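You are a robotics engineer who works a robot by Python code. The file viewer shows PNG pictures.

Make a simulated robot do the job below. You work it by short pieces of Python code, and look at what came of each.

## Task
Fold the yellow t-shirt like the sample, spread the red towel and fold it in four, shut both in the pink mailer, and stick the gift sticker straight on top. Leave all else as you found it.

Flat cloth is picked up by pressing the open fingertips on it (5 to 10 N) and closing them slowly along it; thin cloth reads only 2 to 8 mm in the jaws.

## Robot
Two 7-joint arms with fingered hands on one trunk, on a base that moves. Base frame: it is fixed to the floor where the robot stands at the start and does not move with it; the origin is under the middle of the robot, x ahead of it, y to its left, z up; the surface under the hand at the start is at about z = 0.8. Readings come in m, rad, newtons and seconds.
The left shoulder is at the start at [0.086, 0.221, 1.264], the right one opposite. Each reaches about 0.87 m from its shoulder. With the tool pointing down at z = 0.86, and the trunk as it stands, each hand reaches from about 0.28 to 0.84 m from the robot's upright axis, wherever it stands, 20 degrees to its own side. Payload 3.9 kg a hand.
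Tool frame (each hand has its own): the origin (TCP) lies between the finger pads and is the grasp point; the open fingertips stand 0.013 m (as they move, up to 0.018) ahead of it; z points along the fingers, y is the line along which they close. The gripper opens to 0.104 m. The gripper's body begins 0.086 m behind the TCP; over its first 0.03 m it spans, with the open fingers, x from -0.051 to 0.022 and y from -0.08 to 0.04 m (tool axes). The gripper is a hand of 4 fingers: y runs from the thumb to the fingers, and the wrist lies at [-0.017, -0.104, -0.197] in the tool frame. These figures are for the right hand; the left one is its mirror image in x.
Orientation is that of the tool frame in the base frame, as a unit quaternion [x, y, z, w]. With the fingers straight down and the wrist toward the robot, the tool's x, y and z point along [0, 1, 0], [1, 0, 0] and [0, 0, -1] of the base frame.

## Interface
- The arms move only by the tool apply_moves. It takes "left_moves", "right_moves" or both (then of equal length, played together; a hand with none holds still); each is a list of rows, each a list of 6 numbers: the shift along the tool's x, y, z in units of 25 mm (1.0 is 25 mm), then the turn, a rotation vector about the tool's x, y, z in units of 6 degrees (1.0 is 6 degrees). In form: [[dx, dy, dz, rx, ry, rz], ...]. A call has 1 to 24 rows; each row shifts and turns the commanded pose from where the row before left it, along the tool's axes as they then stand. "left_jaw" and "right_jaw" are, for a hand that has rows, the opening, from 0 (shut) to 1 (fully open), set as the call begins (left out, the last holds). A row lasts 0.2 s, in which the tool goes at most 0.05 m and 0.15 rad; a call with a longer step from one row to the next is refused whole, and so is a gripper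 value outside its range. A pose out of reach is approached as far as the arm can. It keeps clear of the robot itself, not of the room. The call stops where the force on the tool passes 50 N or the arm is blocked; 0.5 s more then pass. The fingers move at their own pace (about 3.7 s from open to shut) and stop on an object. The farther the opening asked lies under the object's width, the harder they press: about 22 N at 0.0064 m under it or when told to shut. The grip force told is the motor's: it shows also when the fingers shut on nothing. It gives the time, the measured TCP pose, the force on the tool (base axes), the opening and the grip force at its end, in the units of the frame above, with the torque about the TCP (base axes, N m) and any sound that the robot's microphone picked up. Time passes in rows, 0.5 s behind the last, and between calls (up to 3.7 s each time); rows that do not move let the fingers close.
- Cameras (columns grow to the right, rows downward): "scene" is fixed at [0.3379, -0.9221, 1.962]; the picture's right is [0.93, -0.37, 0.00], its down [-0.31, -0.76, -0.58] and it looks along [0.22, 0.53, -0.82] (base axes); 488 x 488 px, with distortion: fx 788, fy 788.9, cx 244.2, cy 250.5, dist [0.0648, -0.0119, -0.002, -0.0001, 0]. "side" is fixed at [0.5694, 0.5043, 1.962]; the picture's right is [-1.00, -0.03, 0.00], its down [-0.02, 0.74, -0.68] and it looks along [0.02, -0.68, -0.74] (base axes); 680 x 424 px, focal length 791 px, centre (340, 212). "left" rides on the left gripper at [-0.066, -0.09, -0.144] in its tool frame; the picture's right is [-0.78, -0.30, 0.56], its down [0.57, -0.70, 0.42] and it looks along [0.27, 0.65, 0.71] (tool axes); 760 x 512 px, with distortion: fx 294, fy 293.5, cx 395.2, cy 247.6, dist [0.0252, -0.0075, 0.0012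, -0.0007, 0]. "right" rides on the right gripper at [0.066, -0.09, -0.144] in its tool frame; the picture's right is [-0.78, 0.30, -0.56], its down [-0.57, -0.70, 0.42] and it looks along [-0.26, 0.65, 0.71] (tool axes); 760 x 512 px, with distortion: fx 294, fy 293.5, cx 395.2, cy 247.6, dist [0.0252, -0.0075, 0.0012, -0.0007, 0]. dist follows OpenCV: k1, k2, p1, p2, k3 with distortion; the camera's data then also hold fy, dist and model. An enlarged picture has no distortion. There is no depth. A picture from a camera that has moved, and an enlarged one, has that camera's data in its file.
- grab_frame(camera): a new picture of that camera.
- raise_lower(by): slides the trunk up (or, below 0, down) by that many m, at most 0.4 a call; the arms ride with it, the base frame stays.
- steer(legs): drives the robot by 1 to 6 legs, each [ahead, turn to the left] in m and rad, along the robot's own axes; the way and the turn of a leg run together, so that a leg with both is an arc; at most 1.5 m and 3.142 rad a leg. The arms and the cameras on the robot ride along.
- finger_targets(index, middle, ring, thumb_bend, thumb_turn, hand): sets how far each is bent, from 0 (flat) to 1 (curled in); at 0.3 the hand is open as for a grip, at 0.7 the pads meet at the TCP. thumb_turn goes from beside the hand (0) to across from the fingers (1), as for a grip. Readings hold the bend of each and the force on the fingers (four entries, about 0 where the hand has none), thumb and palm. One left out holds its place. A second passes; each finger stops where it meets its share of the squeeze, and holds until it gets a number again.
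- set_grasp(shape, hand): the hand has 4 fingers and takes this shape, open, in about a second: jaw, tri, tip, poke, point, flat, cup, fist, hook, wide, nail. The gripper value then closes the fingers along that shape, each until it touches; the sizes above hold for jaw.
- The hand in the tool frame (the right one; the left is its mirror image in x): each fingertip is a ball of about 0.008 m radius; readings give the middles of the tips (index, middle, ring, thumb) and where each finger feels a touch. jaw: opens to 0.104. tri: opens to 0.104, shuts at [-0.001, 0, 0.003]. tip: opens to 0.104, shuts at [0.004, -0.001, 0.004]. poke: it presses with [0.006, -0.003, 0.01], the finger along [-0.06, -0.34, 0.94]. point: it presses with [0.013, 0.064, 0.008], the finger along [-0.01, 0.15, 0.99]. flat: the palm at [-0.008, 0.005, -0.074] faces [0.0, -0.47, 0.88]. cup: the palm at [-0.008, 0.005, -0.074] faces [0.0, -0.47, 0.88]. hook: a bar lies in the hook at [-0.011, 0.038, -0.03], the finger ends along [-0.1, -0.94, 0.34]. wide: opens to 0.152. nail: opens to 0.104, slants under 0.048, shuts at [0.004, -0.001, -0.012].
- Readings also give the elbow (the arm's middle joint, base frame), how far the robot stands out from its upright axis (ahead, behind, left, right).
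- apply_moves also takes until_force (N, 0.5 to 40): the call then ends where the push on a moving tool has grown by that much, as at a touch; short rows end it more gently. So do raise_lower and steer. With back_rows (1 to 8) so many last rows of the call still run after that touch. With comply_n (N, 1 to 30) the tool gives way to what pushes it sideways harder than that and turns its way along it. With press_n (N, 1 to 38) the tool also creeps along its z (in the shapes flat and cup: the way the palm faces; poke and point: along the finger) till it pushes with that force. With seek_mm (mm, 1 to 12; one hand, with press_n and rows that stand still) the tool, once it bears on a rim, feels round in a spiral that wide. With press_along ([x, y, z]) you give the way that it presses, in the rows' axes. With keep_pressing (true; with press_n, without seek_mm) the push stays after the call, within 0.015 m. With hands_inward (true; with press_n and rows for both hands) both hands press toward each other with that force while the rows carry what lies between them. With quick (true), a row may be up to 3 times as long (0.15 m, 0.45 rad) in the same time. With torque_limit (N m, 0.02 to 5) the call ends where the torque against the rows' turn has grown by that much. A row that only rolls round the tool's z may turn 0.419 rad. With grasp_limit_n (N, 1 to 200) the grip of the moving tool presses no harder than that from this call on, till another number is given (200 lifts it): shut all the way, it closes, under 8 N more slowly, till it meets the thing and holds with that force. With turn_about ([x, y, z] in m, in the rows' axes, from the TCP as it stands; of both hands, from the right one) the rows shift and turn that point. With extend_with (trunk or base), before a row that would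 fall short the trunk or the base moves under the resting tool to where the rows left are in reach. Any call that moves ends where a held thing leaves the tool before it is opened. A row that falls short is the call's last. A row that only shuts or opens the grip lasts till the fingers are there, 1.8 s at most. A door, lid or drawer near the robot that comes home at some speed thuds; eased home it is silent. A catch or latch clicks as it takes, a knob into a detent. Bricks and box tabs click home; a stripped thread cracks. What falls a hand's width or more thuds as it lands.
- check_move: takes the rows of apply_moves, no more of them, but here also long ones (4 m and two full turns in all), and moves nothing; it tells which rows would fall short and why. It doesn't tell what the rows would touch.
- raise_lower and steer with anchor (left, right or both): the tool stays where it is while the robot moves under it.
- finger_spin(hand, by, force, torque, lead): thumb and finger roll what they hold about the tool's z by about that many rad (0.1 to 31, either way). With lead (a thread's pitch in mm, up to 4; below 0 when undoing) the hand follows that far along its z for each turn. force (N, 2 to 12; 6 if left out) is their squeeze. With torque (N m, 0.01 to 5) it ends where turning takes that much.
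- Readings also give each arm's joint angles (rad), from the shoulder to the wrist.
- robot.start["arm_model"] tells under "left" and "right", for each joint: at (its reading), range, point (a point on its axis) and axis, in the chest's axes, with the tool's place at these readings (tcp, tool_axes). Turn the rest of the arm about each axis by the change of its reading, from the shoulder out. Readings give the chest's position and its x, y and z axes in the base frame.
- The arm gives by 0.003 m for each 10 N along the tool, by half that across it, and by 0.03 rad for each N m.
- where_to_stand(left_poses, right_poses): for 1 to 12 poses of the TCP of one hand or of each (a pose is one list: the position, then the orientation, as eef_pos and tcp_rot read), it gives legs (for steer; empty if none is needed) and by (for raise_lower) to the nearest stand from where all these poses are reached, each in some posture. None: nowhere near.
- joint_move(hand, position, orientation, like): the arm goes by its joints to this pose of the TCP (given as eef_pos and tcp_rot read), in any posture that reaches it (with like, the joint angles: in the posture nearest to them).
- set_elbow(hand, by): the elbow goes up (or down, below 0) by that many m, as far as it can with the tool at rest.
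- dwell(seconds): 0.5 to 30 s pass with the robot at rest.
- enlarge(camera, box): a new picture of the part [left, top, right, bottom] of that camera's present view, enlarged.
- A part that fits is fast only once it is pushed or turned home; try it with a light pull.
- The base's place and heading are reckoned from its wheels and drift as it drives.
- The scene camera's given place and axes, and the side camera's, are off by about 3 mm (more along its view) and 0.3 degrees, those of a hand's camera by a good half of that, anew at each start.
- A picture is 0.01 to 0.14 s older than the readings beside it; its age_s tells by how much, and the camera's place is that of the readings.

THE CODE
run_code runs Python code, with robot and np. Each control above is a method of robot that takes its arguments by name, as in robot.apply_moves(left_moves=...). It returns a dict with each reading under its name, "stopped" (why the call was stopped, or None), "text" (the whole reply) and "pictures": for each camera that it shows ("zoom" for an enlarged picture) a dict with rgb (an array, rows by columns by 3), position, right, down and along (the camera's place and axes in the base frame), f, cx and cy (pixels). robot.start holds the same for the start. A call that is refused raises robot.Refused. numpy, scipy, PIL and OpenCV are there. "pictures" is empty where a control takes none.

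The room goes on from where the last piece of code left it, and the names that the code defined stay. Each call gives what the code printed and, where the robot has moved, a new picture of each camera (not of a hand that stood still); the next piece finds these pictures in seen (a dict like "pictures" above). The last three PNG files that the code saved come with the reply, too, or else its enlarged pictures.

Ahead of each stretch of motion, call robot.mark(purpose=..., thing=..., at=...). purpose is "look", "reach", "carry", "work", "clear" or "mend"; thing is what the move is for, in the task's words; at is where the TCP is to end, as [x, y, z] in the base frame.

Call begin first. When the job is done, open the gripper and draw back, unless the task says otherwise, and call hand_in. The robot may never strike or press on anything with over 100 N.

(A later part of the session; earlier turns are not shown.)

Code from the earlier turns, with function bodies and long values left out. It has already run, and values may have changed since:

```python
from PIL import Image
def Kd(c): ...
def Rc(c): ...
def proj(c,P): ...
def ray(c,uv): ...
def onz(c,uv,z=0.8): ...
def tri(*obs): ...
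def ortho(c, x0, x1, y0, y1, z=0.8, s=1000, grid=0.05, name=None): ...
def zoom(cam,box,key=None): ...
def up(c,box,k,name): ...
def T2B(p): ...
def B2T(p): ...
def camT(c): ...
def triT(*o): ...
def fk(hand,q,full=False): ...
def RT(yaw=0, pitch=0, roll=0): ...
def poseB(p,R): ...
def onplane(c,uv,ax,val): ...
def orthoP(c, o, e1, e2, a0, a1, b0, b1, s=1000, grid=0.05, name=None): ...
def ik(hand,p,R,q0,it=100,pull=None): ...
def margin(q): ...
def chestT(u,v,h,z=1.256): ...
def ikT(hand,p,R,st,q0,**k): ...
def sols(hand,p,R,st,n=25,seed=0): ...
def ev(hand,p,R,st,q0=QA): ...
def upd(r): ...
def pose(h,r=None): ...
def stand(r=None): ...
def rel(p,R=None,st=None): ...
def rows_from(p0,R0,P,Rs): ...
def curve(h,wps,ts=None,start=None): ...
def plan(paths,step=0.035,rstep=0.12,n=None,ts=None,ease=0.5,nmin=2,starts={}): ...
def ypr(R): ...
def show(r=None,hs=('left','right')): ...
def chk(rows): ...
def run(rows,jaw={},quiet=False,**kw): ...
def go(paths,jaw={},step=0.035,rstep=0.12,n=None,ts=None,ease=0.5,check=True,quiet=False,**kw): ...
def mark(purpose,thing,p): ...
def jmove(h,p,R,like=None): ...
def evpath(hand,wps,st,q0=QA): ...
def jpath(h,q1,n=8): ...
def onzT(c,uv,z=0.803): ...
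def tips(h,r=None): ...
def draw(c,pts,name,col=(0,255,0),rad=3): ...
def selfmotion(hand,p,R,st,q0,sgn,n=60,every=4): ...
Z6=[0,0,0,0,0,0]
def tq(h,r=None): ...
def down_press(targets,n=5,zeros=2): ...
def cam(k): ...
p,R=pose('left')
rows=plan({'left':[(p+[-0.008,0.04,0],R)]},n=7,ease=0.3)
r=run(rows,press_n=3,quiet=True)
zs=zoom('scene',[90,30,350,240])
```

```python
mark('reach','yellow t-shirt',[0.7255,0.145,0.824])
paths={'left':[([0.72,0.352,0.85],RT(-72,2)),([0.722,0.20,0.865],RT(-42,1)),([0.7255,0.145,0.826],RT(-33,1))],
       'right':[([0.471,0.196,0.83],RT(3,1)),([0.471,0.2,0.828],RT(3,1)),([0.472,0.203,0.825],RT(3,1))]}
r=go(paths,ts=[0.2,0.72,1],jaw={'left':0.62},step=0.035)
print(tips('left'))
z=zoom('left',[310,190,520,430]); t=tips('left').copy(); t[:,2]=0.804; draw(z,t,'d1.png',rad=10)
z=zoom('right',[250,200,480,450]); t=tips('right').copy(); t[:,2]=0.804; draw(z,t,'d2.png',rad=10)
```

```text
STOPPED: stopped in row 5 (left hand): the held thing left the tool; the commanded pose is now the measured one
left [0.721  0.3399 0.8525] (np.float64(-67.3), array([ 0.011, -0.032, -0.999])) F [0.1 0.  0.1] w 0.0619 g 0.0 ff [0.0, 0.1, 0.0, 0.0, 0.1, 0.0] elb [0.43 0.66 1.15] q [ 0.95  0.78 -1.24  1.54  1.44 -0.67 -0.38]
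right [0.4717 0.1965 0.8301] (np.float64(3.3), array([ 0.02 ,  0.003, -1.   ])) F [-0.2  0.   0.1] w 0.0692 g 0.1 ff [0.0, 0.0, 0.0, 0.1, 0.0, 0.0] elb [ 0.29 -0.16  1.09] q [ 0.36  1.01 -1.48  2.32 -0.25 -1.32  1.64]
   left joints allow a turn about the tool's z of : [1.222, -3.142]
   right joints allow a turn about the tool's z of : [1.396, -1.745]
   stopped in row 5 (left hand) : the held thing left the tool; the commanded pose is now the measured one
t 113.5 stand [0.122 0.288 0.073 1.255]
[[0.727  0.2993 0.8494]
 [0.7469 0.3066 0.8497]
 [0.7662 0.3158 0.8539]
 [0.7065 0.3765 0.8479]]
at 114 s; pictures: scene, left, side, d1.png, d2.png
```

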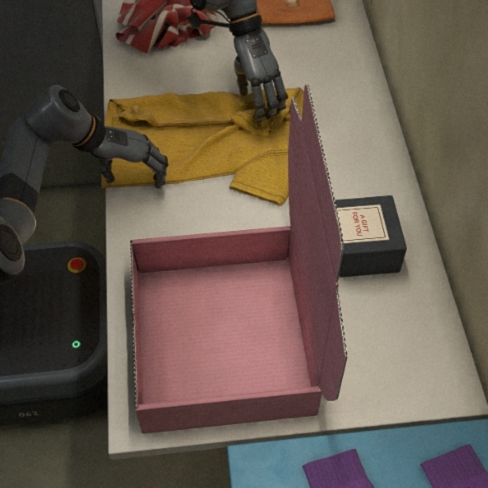

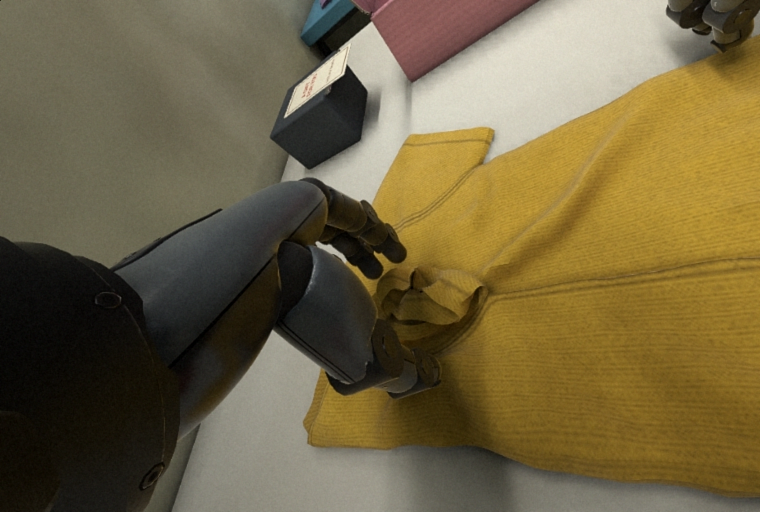

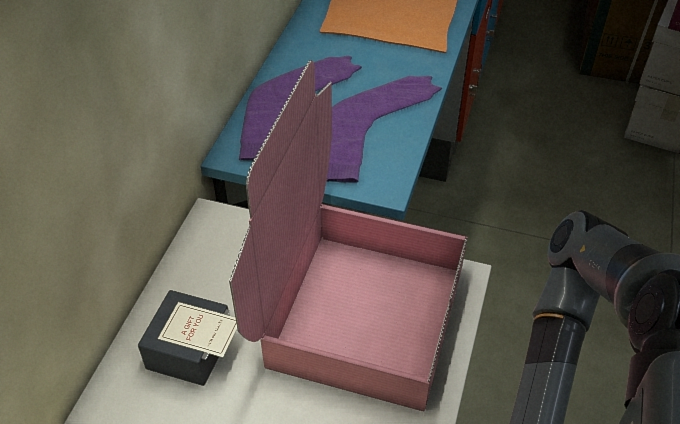

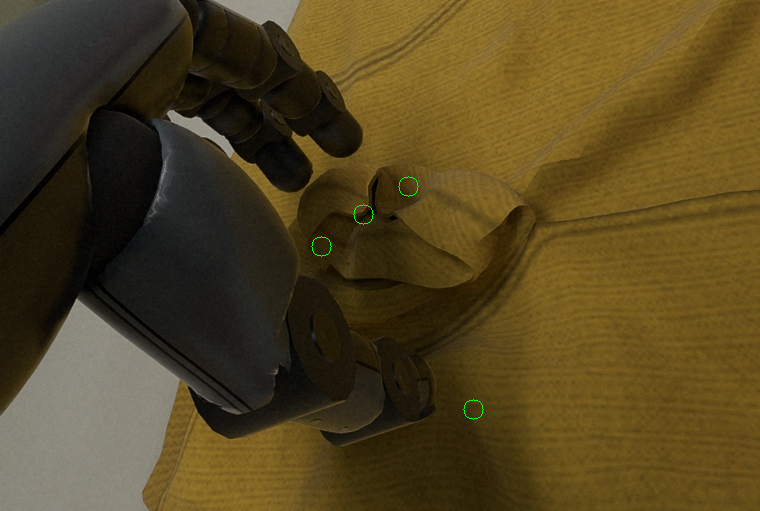

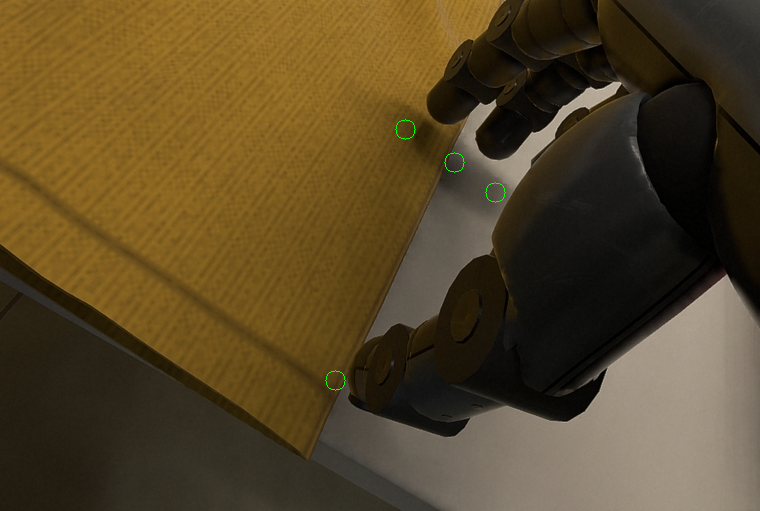

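```python
mark('reach','yellow t-shirt',[0.7255,0.145,0.824])
paths={'left':[([0.738,0.325,0.829],RT(-70,2)),([0.738,0.25,0.829],RT(-70,2)),([0.735,0.20,0.838],RT(-60,2)),([0.728,0.16,0.848],RT(-42,1)),([0.7255,0.146,0.838],RT(-33,1))],
       'right':[([0.472,0.2,0.83],RT(3,1))]*4+[([0.472,0.205,0.825],RT(3,1))]}
r=go(paths,ts=[0.15,0.48,0.68,0.88,1],step=0.018)
z=zoom('left',[310,190,520,430]); t=tips('left').copy(); t[:,2]=0.804; draw(z,t,'d1.png',rad=10)
zs=zoom('scene',[90,30,350,240])
ortho(camT(zs),0.35,1.0,0.0,0.65,z=0.806,s=1300,name='o2.png')
ortho(camT(cam('right')),0.38,0.9,0.05,0.5,z=0.806,s=1600,name='o3.png')
```

```text
left [0.7253 0.146  0.8388] (np.float64(-33.1), array([ 0.014, -0.012, -1.   ])) F [ 0.1 -0.1  0.1] w 0.0642 g 0.1 ff [0.1, 0.1, 0.0, 0.1, 0.0, 0.0] elb [0.44 0.5  1.1 ] q [ 0.96  0.19 -1.29  1.2   0.5  -0.84  0.84]
right [0.4718 0.2052 0.825 ] (np.float64(3.3), array([ 0.02,  0.  , -1.  ])) F [ 0.2 -0.2  0.2] w 0.0692 g 0.1 ff [0.0, 0.1, 0.0, 0.0, 0.1, 0.0] elb [ 0.29 -0.15  1.09] q [ 0.36  0.97 -1.48  2.29 -0.25 -1.33  1.64]
   left joints allow a turn about the tool's z of : [1.047, -1.047]
   right joints allow a turn about the tool's z of : [1.396, -2.094]
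t 118.0 stand [0.122 0.288 0.073 1.255]
at 118 s; pictures: scene, right, left, side, d1.png, o2.png, o3.png
```

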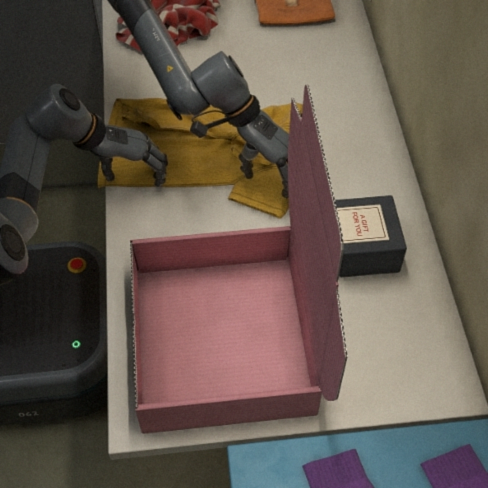

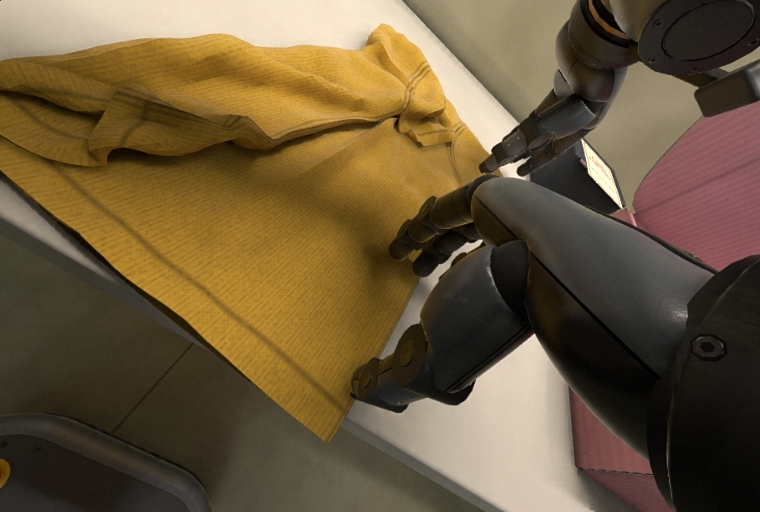

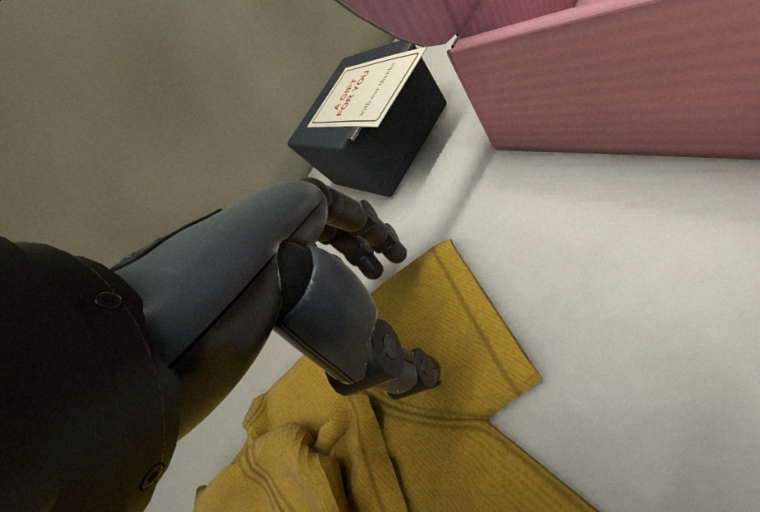

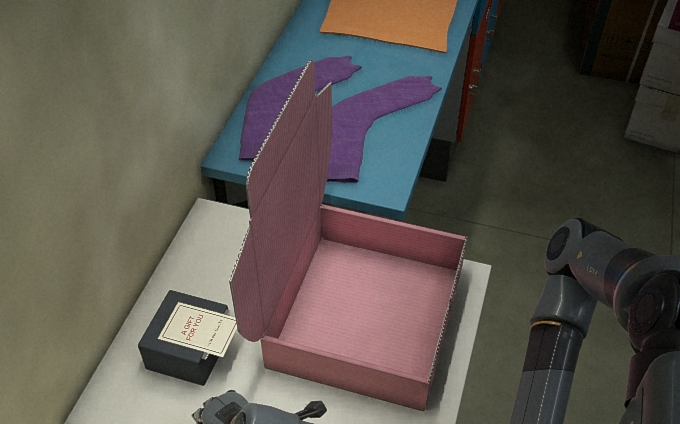

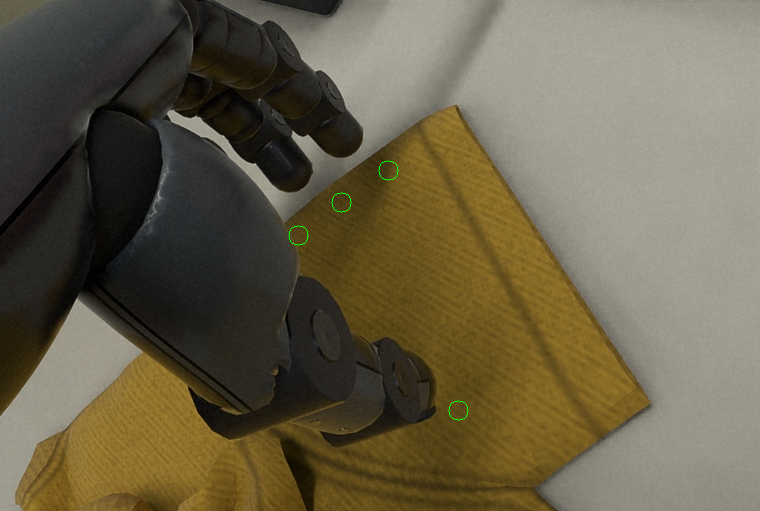

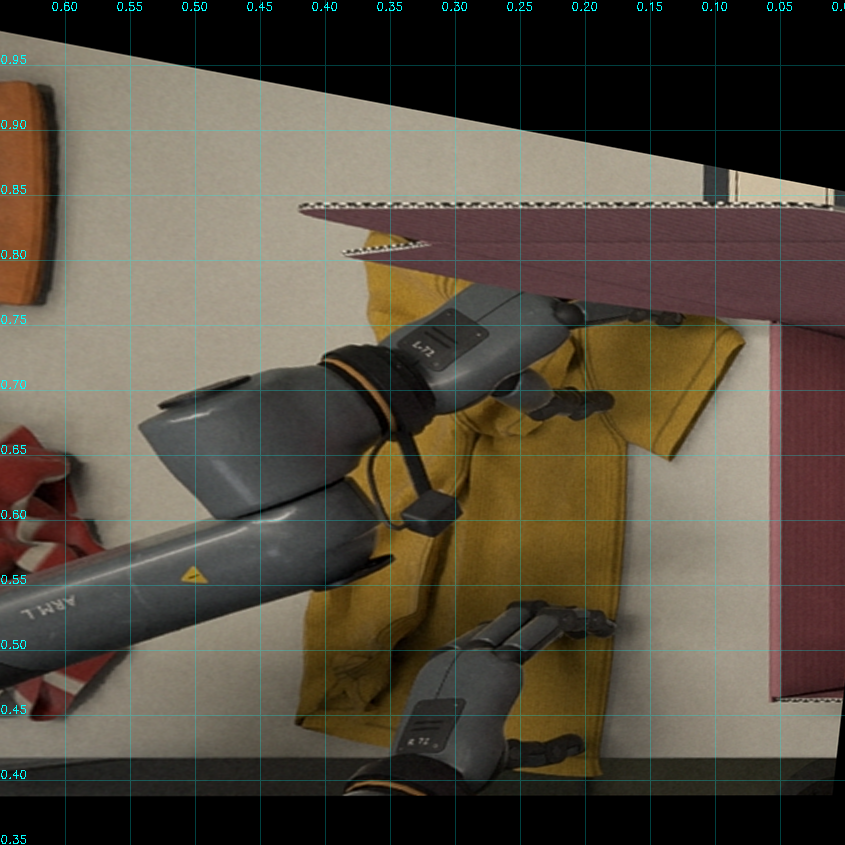

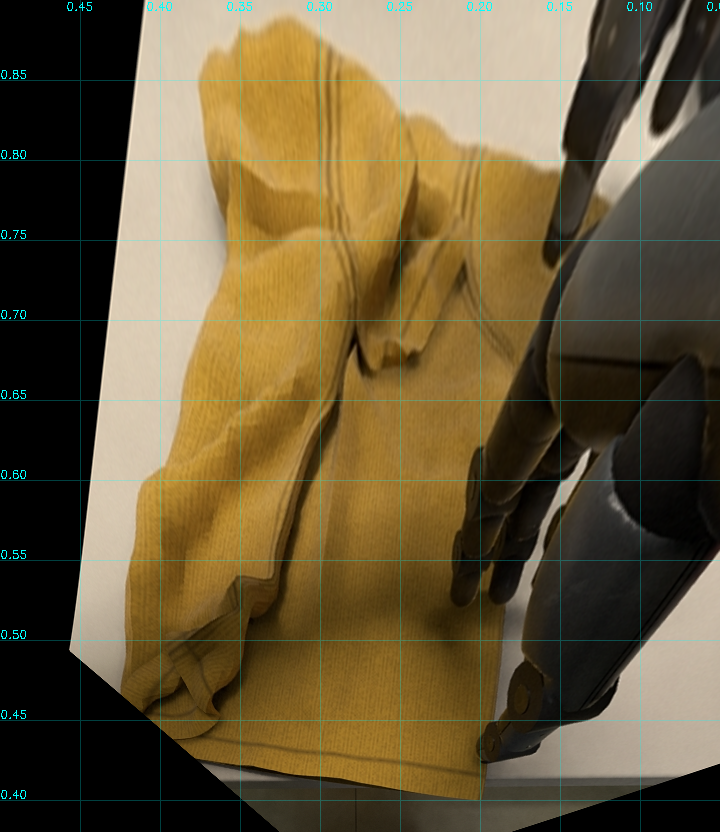

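```python
P12={k:cam(k) for k in ('left','right')}
print(onzT(P12['left'],[(451,240),(541,380),(487,421)],0.804))
paths={'left':[([0.70,0.33,0.88],RT(-15,1)),([0.7235,0.348,0.818],RT(-10,1)),([0.725,0.394,0.818],RT(1,1)),([0.6,0.33,0.88],RT(-8,1)),([0.472,0.215,0.815],RT(-6,1)),([0.49,0.25,0.855],RT(-6,0,-20)),([0.45,0.29,0.83],RT(-6,0,-45))],
       'right':[([0.5,0.18,0.86],RT(0,1)),([0.712,0.11,0.815],RT(-30,1)),([0.712,0.11,0.815],RT(-30,1)),([0.712,0.11,0.815],RT(-30,1)),([0.712,0.11,0.815],RT(-30,1)),([0.735,0.24,0.90],RT(-8,0,-20)),([0.735,0.37,0.84],RT(10,0,-38))]}
rows={h:rows_from(*pose(h),[w[0] for w in v],[w[1] for w in v]) for h,v in paths.items()}
print(chk(rows))
evpath('left',paths['left'][3:],stand()); evpath('right',paths['right'][4:],stand());
```

```text
[[0.7403 0.0848 0.804 ]
 [0.65   0.1413 0.804 ]
 [0.6644 0.1738 0.804 ]]
every row is in reach
   left [0.6  0.33 0.88] e0.000 m0.45 j4 axis0.34 elb[0.29 0.63 1.01] q[ 0.3  0.5 -0.9  2.1 -0.  -1.4  1. ]
   left [0.472 0.215 0.815] e0.000 m0.56 j2 axis0.17 elb[0.18 0.53 0.97] q[-0.1  0.2 -1.2  1.9 -0.6 -1.4  1.1]
   left [0.49  0.25  0.855] e0.000 m0.35 j4 axis0.24 elb[0.19 0.62 0.98] q[-0.1  0.5 -1.   2.2 -0.2 -1.1  1.2]
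   left [0.45 0.29 0.83] e0.000 m0.35 j4 axis0.28 elb[0.13 0.69 1.04] q[-0.3  0.8 -0.9  2.2 -0.1 -0.4  1.4]
   right [0.712 0.11  0.815] e0.000 m0.65 j6 axis0.36 elb[ 0.31 -0.02  1.  ] q[ 0.3  0.4 -0.7  1.6 -0.1 -1.4  1.3]
   right [0.735 0.24  0.9  ] e0.000 m0.37 j6 axis0.38 elb[0.41 0.04 1.06] q[ 0.7  0.3 -1.   1.4  0.  -1.6  1. ]
   right [0.735 0.37  0.84 ] e0.000 m0.22 j2 axis0.31 elb[0.42 0.19 1.1 ] q[ 1.  -0.2 -1.4  0.7  0.2 -1.4  1. ]
at 118 s; pictures: scene, side
```

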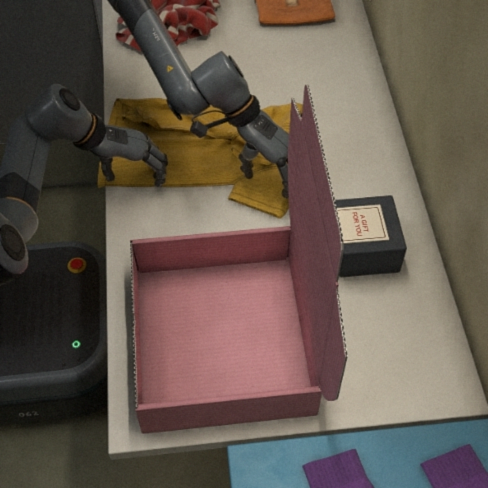

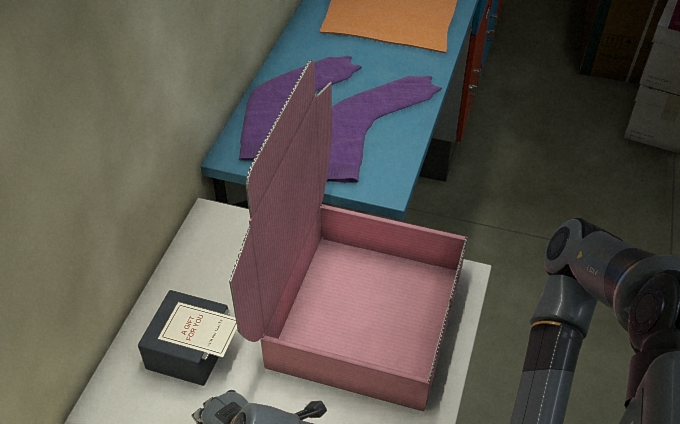

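```python
mark('mend','yellow t-shirt',[0.716,0.114,0.826])
paths={'left':[([0.723,0.20,0.872],RT(-28,1)),([0.722,0.325,0.872],RT(-14,1)),([0.7235,0.345,0.855],RT(-10,1)),([0.7235,0.346,0.848],RT(-10,1))],
       'right':[([0.49,0.195,0.848],RT(0,1)),([0.58,0.15,0.855],RT(-12,1)),([0.69,0.122,0.845],RT(-28,1)),([0.716,0.114,0.826],RT(-32,1))]}
r=go(paths,ts=[0.22,0.52,0.82,1],step=0.035,jaw={'left':1.0,'right':0.62})
z=zoom('left',[280,170,540,450]); t=tips('left').copy(); t[:,2]=0.81; draw(z,t,'d1.png',rad=10)
z=zoom('right',[250,200,480,450]); t=tips('right').copy(); t[:,2]=0.804; draw(z,t,'d2.png',rad=10)
```

```text
left [0.724  0.3461 0.8484] (np.float64(-9.9), array([ 0.014, -0.005, -1.   ])) F [ 0.1  0.  -0.1] w 0.0971 g 0.1 ff [0.0, 0.0, 0.1, 0.0, 0.0, 0.0] elb [0.4  0.65 1.09] q [ 0.71  0.65 -1.15  1.66  0.32 -1.03  1.12]
right [0.7164 0.113  0.8256] (np.float64(-32.5), array([ 0.009, -0.008, -1.   ])) F [-0.2  0.   0.4] w 0.0636 g 0.0 ff [0.1, 0.0, 0.1, 0.0, 0.0, 0.1] elb [ 0.38 -0.09  1.09] q [ 0.64  0.75 -1.15  1.67  0.25 -1.38  1.74]
   left joints allow a turn about the tool's z of : [2.094, -1.222]
   right joints allow a turn about the tool's z of : [1.92, -1.396]
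t 122.0 stand [0.122 0.288 0.073 1.255]
at 124 s; pictures: scene, right, left, side, d1.png, d2.png
```

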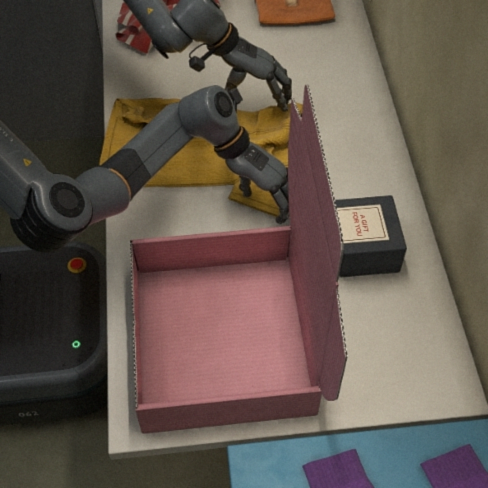

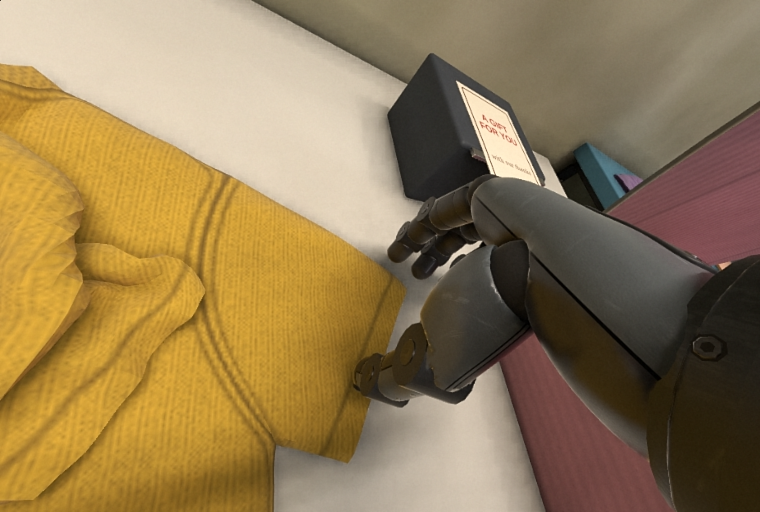

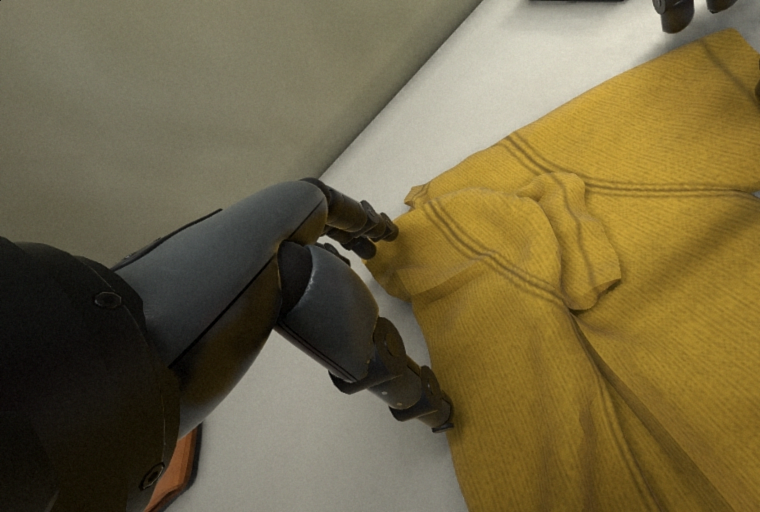

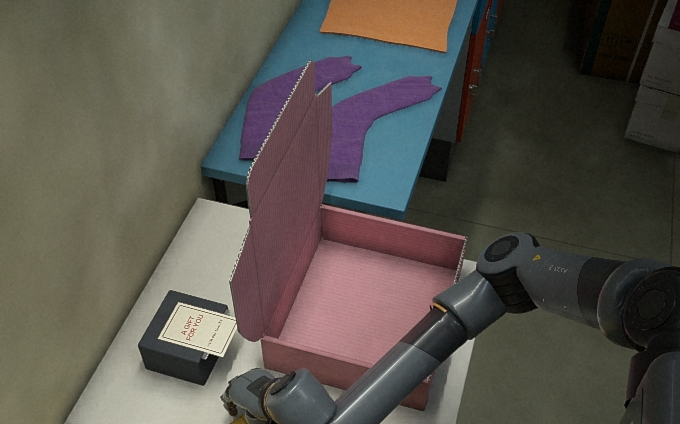

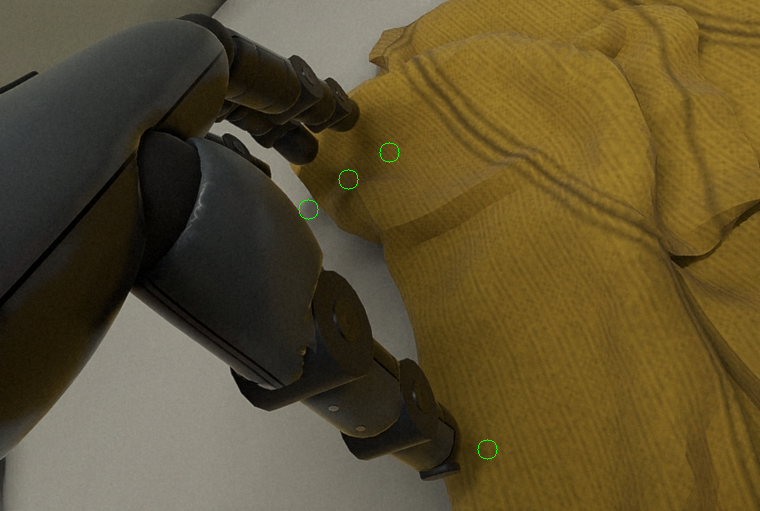

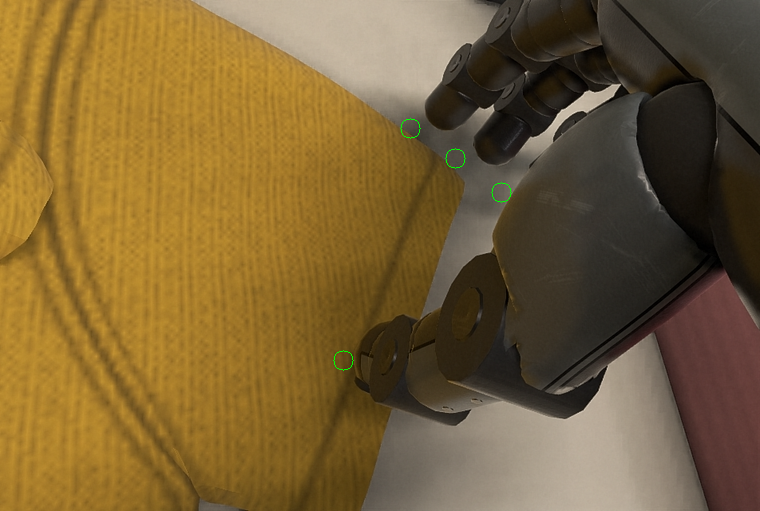

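```python
mark('mend','yellow t-shirt',[0.725,0.394,0.816])
r=go({'left':[([0.7235,0.345,0.826],RT(-10,1))],'right':[([0.7135,0.1155,0.822],RT(-32,1))]},n=3,quiet=True)
r=down_press({'left':([0.7235,0.345,0.818],RT(-10,1)),'right':([0.7135,0.1155,0.816],RT(-32,1))},n=5,zeros=3); show(r); print(tq('left'),tq('right'))
p,R=pose('left')
rows=plan({'left':[([0.725,0.394,p[2]],RT(1,1))]},n=9,ease=0.3)
rows['right']=[Z6]*9
r=run(rows,press_n=5)
ortho(camT(cam('left')),0.45,0.9,0.05,0.5,z=0.806,s=1800,name='o1.png')
zs=zoom('scene',[90,30,350,240])
ortho(camT(zs),0.35,1.0,0.0,0.65,z=0.806,s=1300,name='o2.png')
```

```text
left [0.7238 0.3443 0.8146] (np.float64(-9.9), array([ 0.022, -0.006, -1.   ])) F [0.5 0.7 4.4] w 0.094 g 0.0 ff [0.0, 0.0, 0.0, 0.0, 0.0, 0.0] elb [0.39 0.63 1.07] q [ 0.68  0.6  -1.17  1.56  0.26 -0.96  1.14]
right [0.7138 0.1155 0.8127] (np.float64(-31.8), array([ 0.016, -0.008, -1.   ])) F [ 0.9 -0.9  6.4] w 0.0669 g 0.0 ff [0.0, 0.0, 0.1, 0.0, 0.0, 0.1] elb [ 0.38 -0.09  1.08] q [ 0.63  0.74 -1.16  1.64  0.22 -1.34  1.74]
   left_mean force : [0.25, 0.39, 3.85]
   right_mean force : [0.42, -0.77, 4.43]
   left joints allow a turn about the tool's z of : [0.873, -1.047]
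   right joints allow a turn about the tool's z of : [1.92, -1.396]
t 128.3 stand [0.122 0.288 0.073 1.255]
(array([ 0.74,  0.51, -4.39]), array([-0.085,  0.007,  0.   ])) (array([-0.29,  1.33, -6.38]), array([ 0.303, -0.034, -0.01 ]))
left [0.7252 0.3924 0.8147] (np.float64(0.3), array([ 0.019, -0.004, -1.   ])) F [-0.6 -2.2  4.2] w 0.0891 g 0.1 ff [0.0, 0.1, 0.0, 0.0, 0.0, 0.0] elb [0.37 0.65 1.07] q [ 0.61  0.65 -1.1   1.6   0.22 -1.04  1.24]
right [0.7135 0.1157 0.8122] (np.float64(-31.8), array([ 0.016, -0.005, -1.   ])) F [0.4 0.1 3.9] w 0.064 g 0.1 ff [0.1, 0.0, 0.1, 0.0, 0.0, 0.0] elb [ 0.38 -0.09  1.08] q [ 0.63  0.74 -1.16  1.64  0.22 -1.34  1.75]
   left joints allow a turn about the tool's z of : [0.873, -1.222]
   right joints allow a turn about the tool's z of : [1.92, -1.396]
t 131.0 stand [0.122 0.288 0.073 1.255]
at 133 s; pictures: scene, right, left, side, o1.png, o2.png
```

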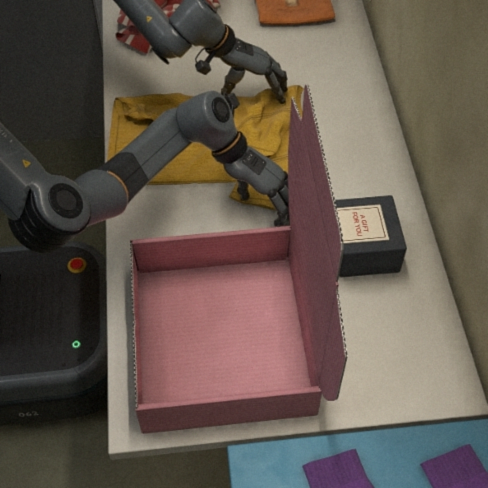

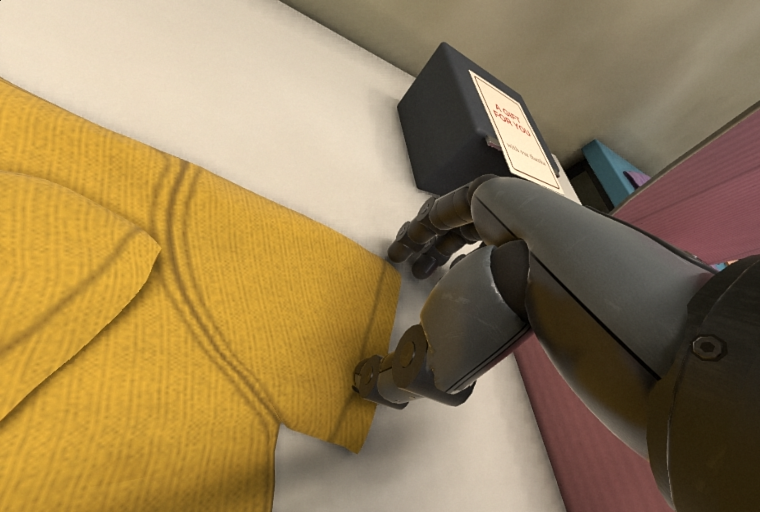

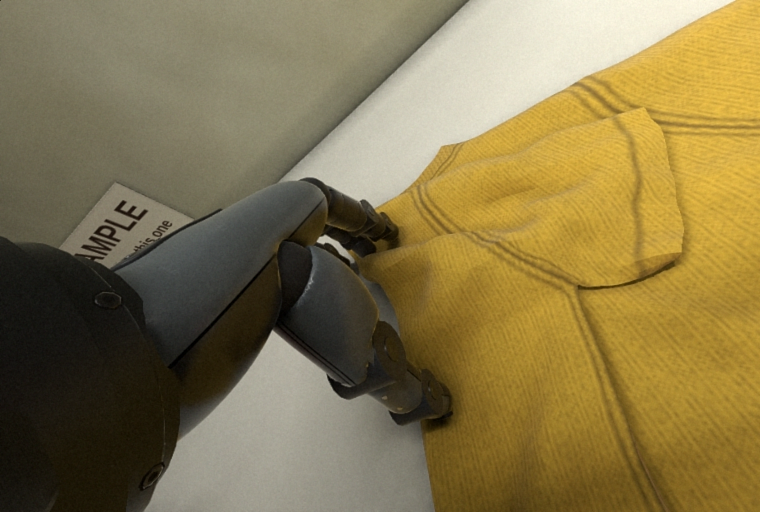

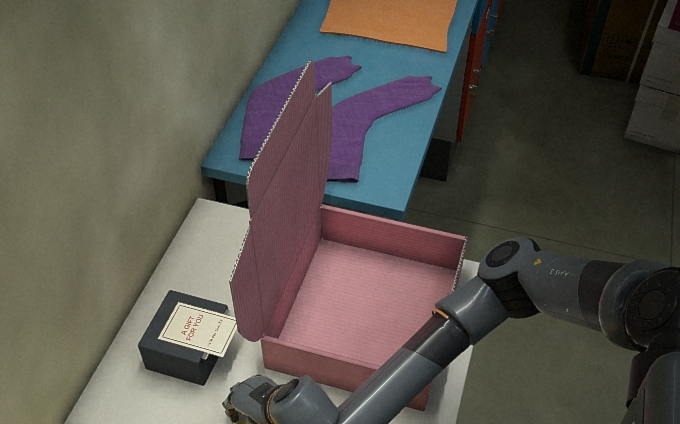

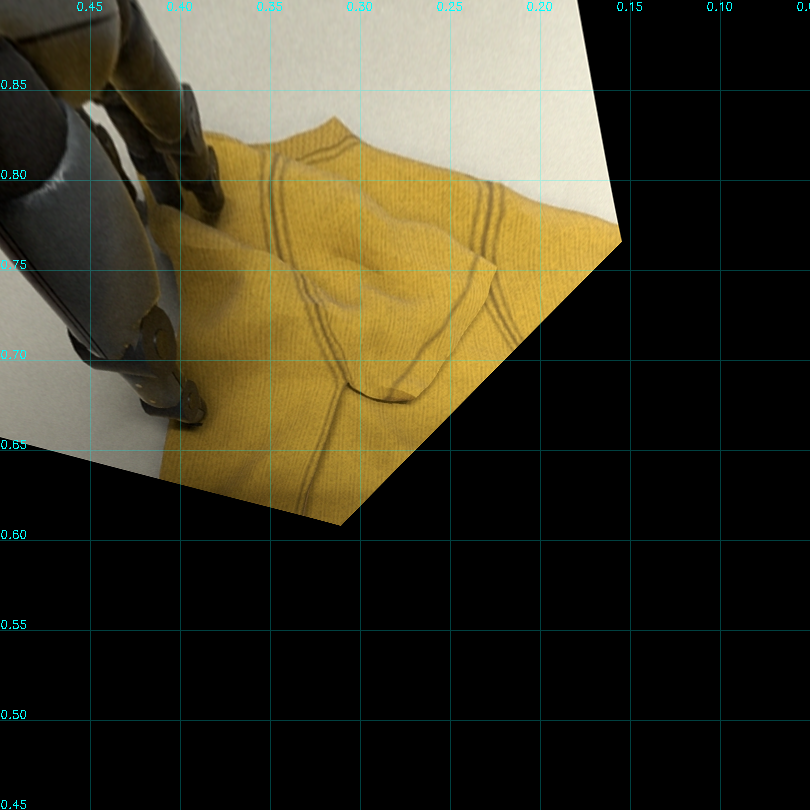

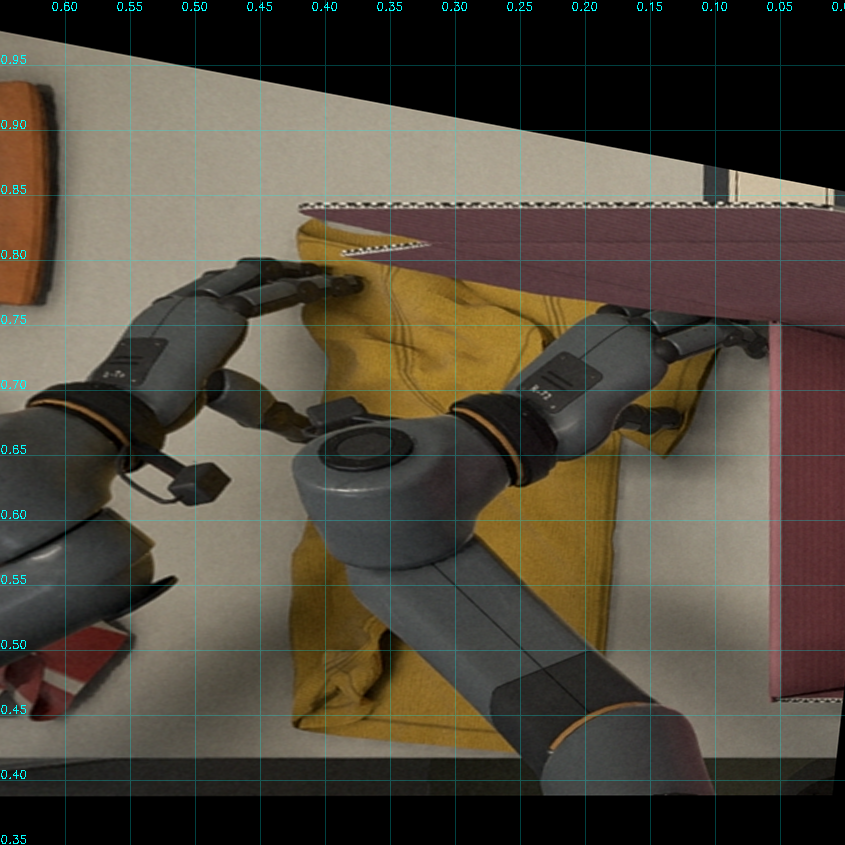

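```python
mark('reach','yellow t-shirt',[0.718,0.128,0.813])
r=go({'right':[([0.714,0.118,0.824],RT(-32,1)),([0.719,0.129,0.823],RT(-30,1))]},n=3,quiet=True)
z=zoom('right',[250,200,480,480]); t=tips('right').copy(); t[:,2]=0.804; draw(z,t,'d2.png',rad=10)
print(tips('right'))
```

```text
[[0.7588 0.1172 0.8178]
 [0.7493 0.0988 0.8177]
 [0.7373 0.0798 0.8225]
 [0.6828 0.1491 0.8179]]
at 137 s; pictures: scene, right, left, side, d2.png
```

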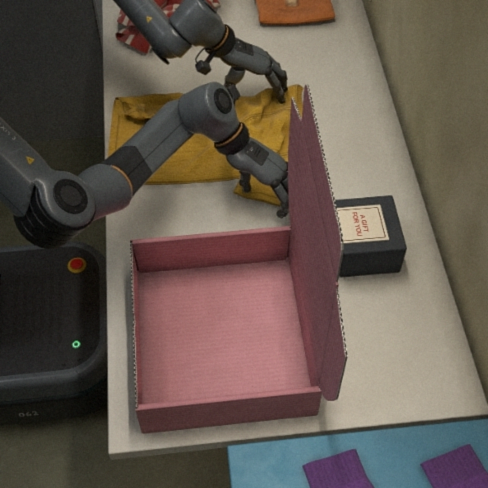

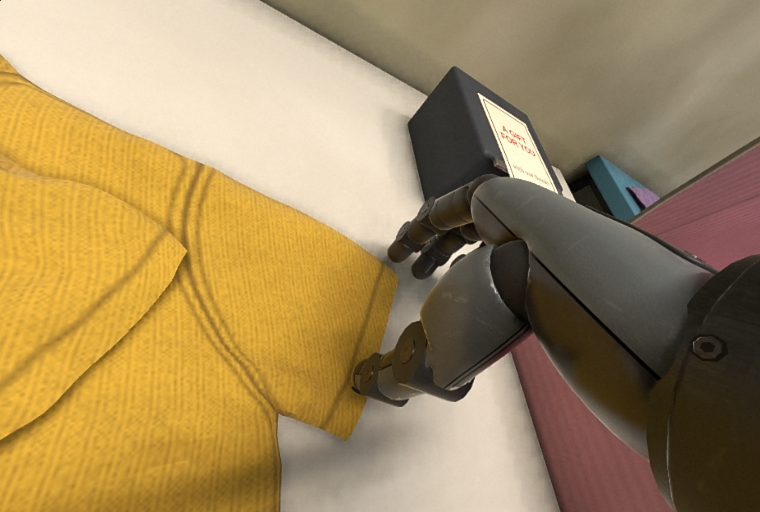

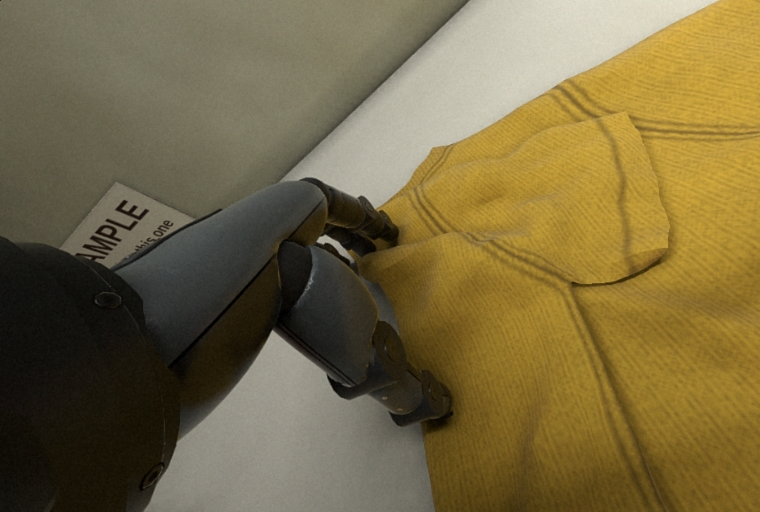

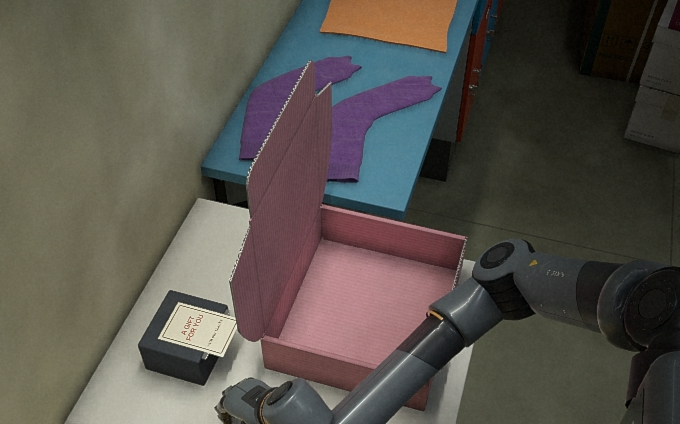

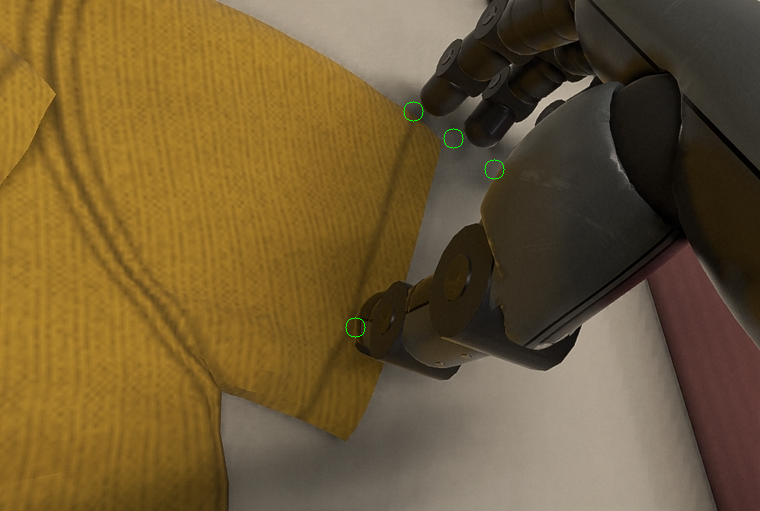

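```python
r=go({'right':[([0.7225,0.1385,0.822],RT(-30,1))]},n=2,quiet=True)
r=down_press({'right':([0.7225,0.1385,0.815],RT(-30,1))},n=5,zeros=2); show(r,['right']); print(tq('right'))
r=run({'right':[Z6]*8},jaw={'right':0.2},press_n=5,quiet=True); show(r,['right'])
Image.fromarray(zoom('right',[280,200,500,420])['rgb']).save('z1.png')
```

```text
right [0.7225 0.1386 0.8123] (np.float64(-30.1), array([ 0.01,  0.  , -1.  ])) F [-1.4  0.1  6.1] w 0.0599 g 3.4 ff [0.1, 0.1, 0.0, 0.0, 0.0, 0.0] elb [ 0.39 -0.07  1.08] q [ 0.66  0.67 -1.16  1.58  0.22 -1.34  1.72]
   left_mean force : [0.02, -0.99, 4.5]
   right_mean force : [-0.45, -0.4, 5.67]
   right joints allow a turn about the tool's z of : [1.745, -1.396]
t 141.7 stand [0.122 0.288 0.073 1.255]
(array([-0.55, -1.21, -6.11]), array([ 0.277,  0.061, -0.048]))
right [0.7236 0.1381 0.8115] (np.float64(-30.1), array([ 0.018, -0.004, -1.   ])) F [ 1.5 -0.7  7.1] w 0.0137 g 0.7 ff [0.0, 0.0, 0.1, 0.1, 0.1, 0.0] elb [ 0.39 -0.07  1.08] q [ 0.65  0.67 -1.16  1.58  0.21 -1.33  1.72]
   left_mean force : [-0.08, -0.6, 4.77]
   right_mean force : [0.46, -0.39, 4.65]
   right joints allow a turn about the tool's z of : [1.745, -1.396]
t 144.5 stand [0.122 0.288 0.073 1.255]
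at 146 s; pictures: scene, right, side, z1.png
```

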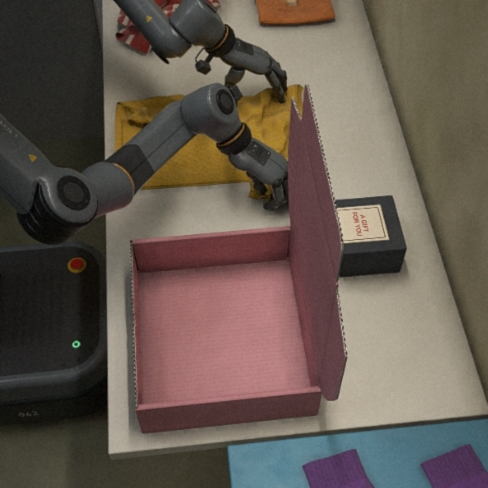

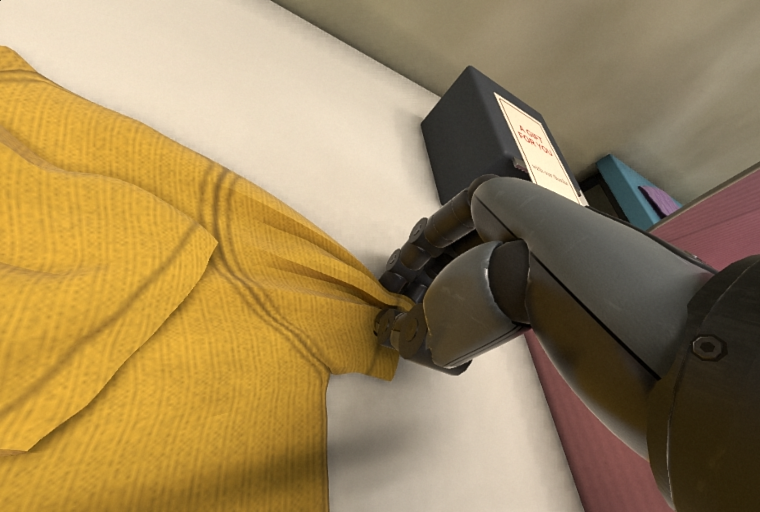

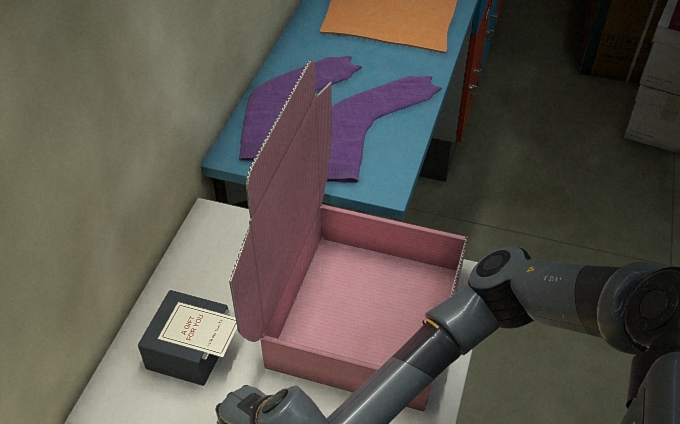

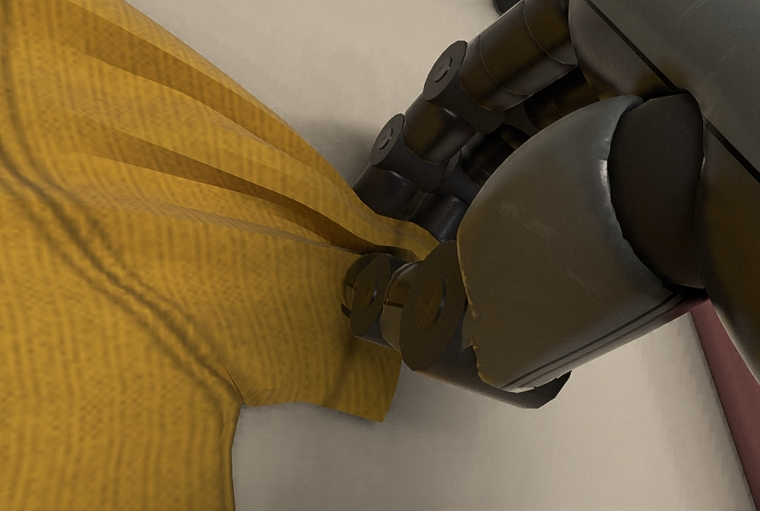

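```python
r=run({'right':[Z6]*2+[[0,0,-0.2,0,0,0]]*3,'left':[Z6]*1+[[0,0,-0.35,0,0,0]]*4},jaw={'right':0.0})
Image.fromarray(zoom('right',[280,200,500,420])['rgb']).save('z1.png')
zs=zoom('scene',[90,30,350,240])
ortho(camT(zs),0.35,1.0,0.0,0.65,z=0.806,s=1300,name='o2.png')
```

```text
left [0.7246 0.3942 0.8467] (np.float64(0.5), array([ 0.012, -0.004, -1.   ])) F [-0.1 -0.3  0.1] w 0.0971 g 0.1 ff [0.0, 0.0, 0.0, 0.1, 0.0, 0.0] elb [0.38 0.66 1.08] q [ 0.62  0.69 -1.06  1.69  0.27 -1.12  1.22]
right [0.7227 0.138  0.8222] (np.float64(-30.1), array([ 0.014, -0.005, -1.   ])) F [ 0.3 -0.   0.3] w 0.0042 g 21.6 ff [0.0, 0.0, 0.0, 0.1, 0.1, 0.0] elb [ 0.39 -0.07  1.08] q [ 0.66  0.69 -1.15  1.62  0.22 -1.36  1.71]
   left joints allow a turn about the tool's z of : [2.269, -1.222]
   right joints allow a turn about the tool's z of : [1.745, -1.396]
t 149.3 stand [0.122 0.288 0.073 1.255]
at 151 s; pictures: scene, right, left, side, z1.png, o2.png
```

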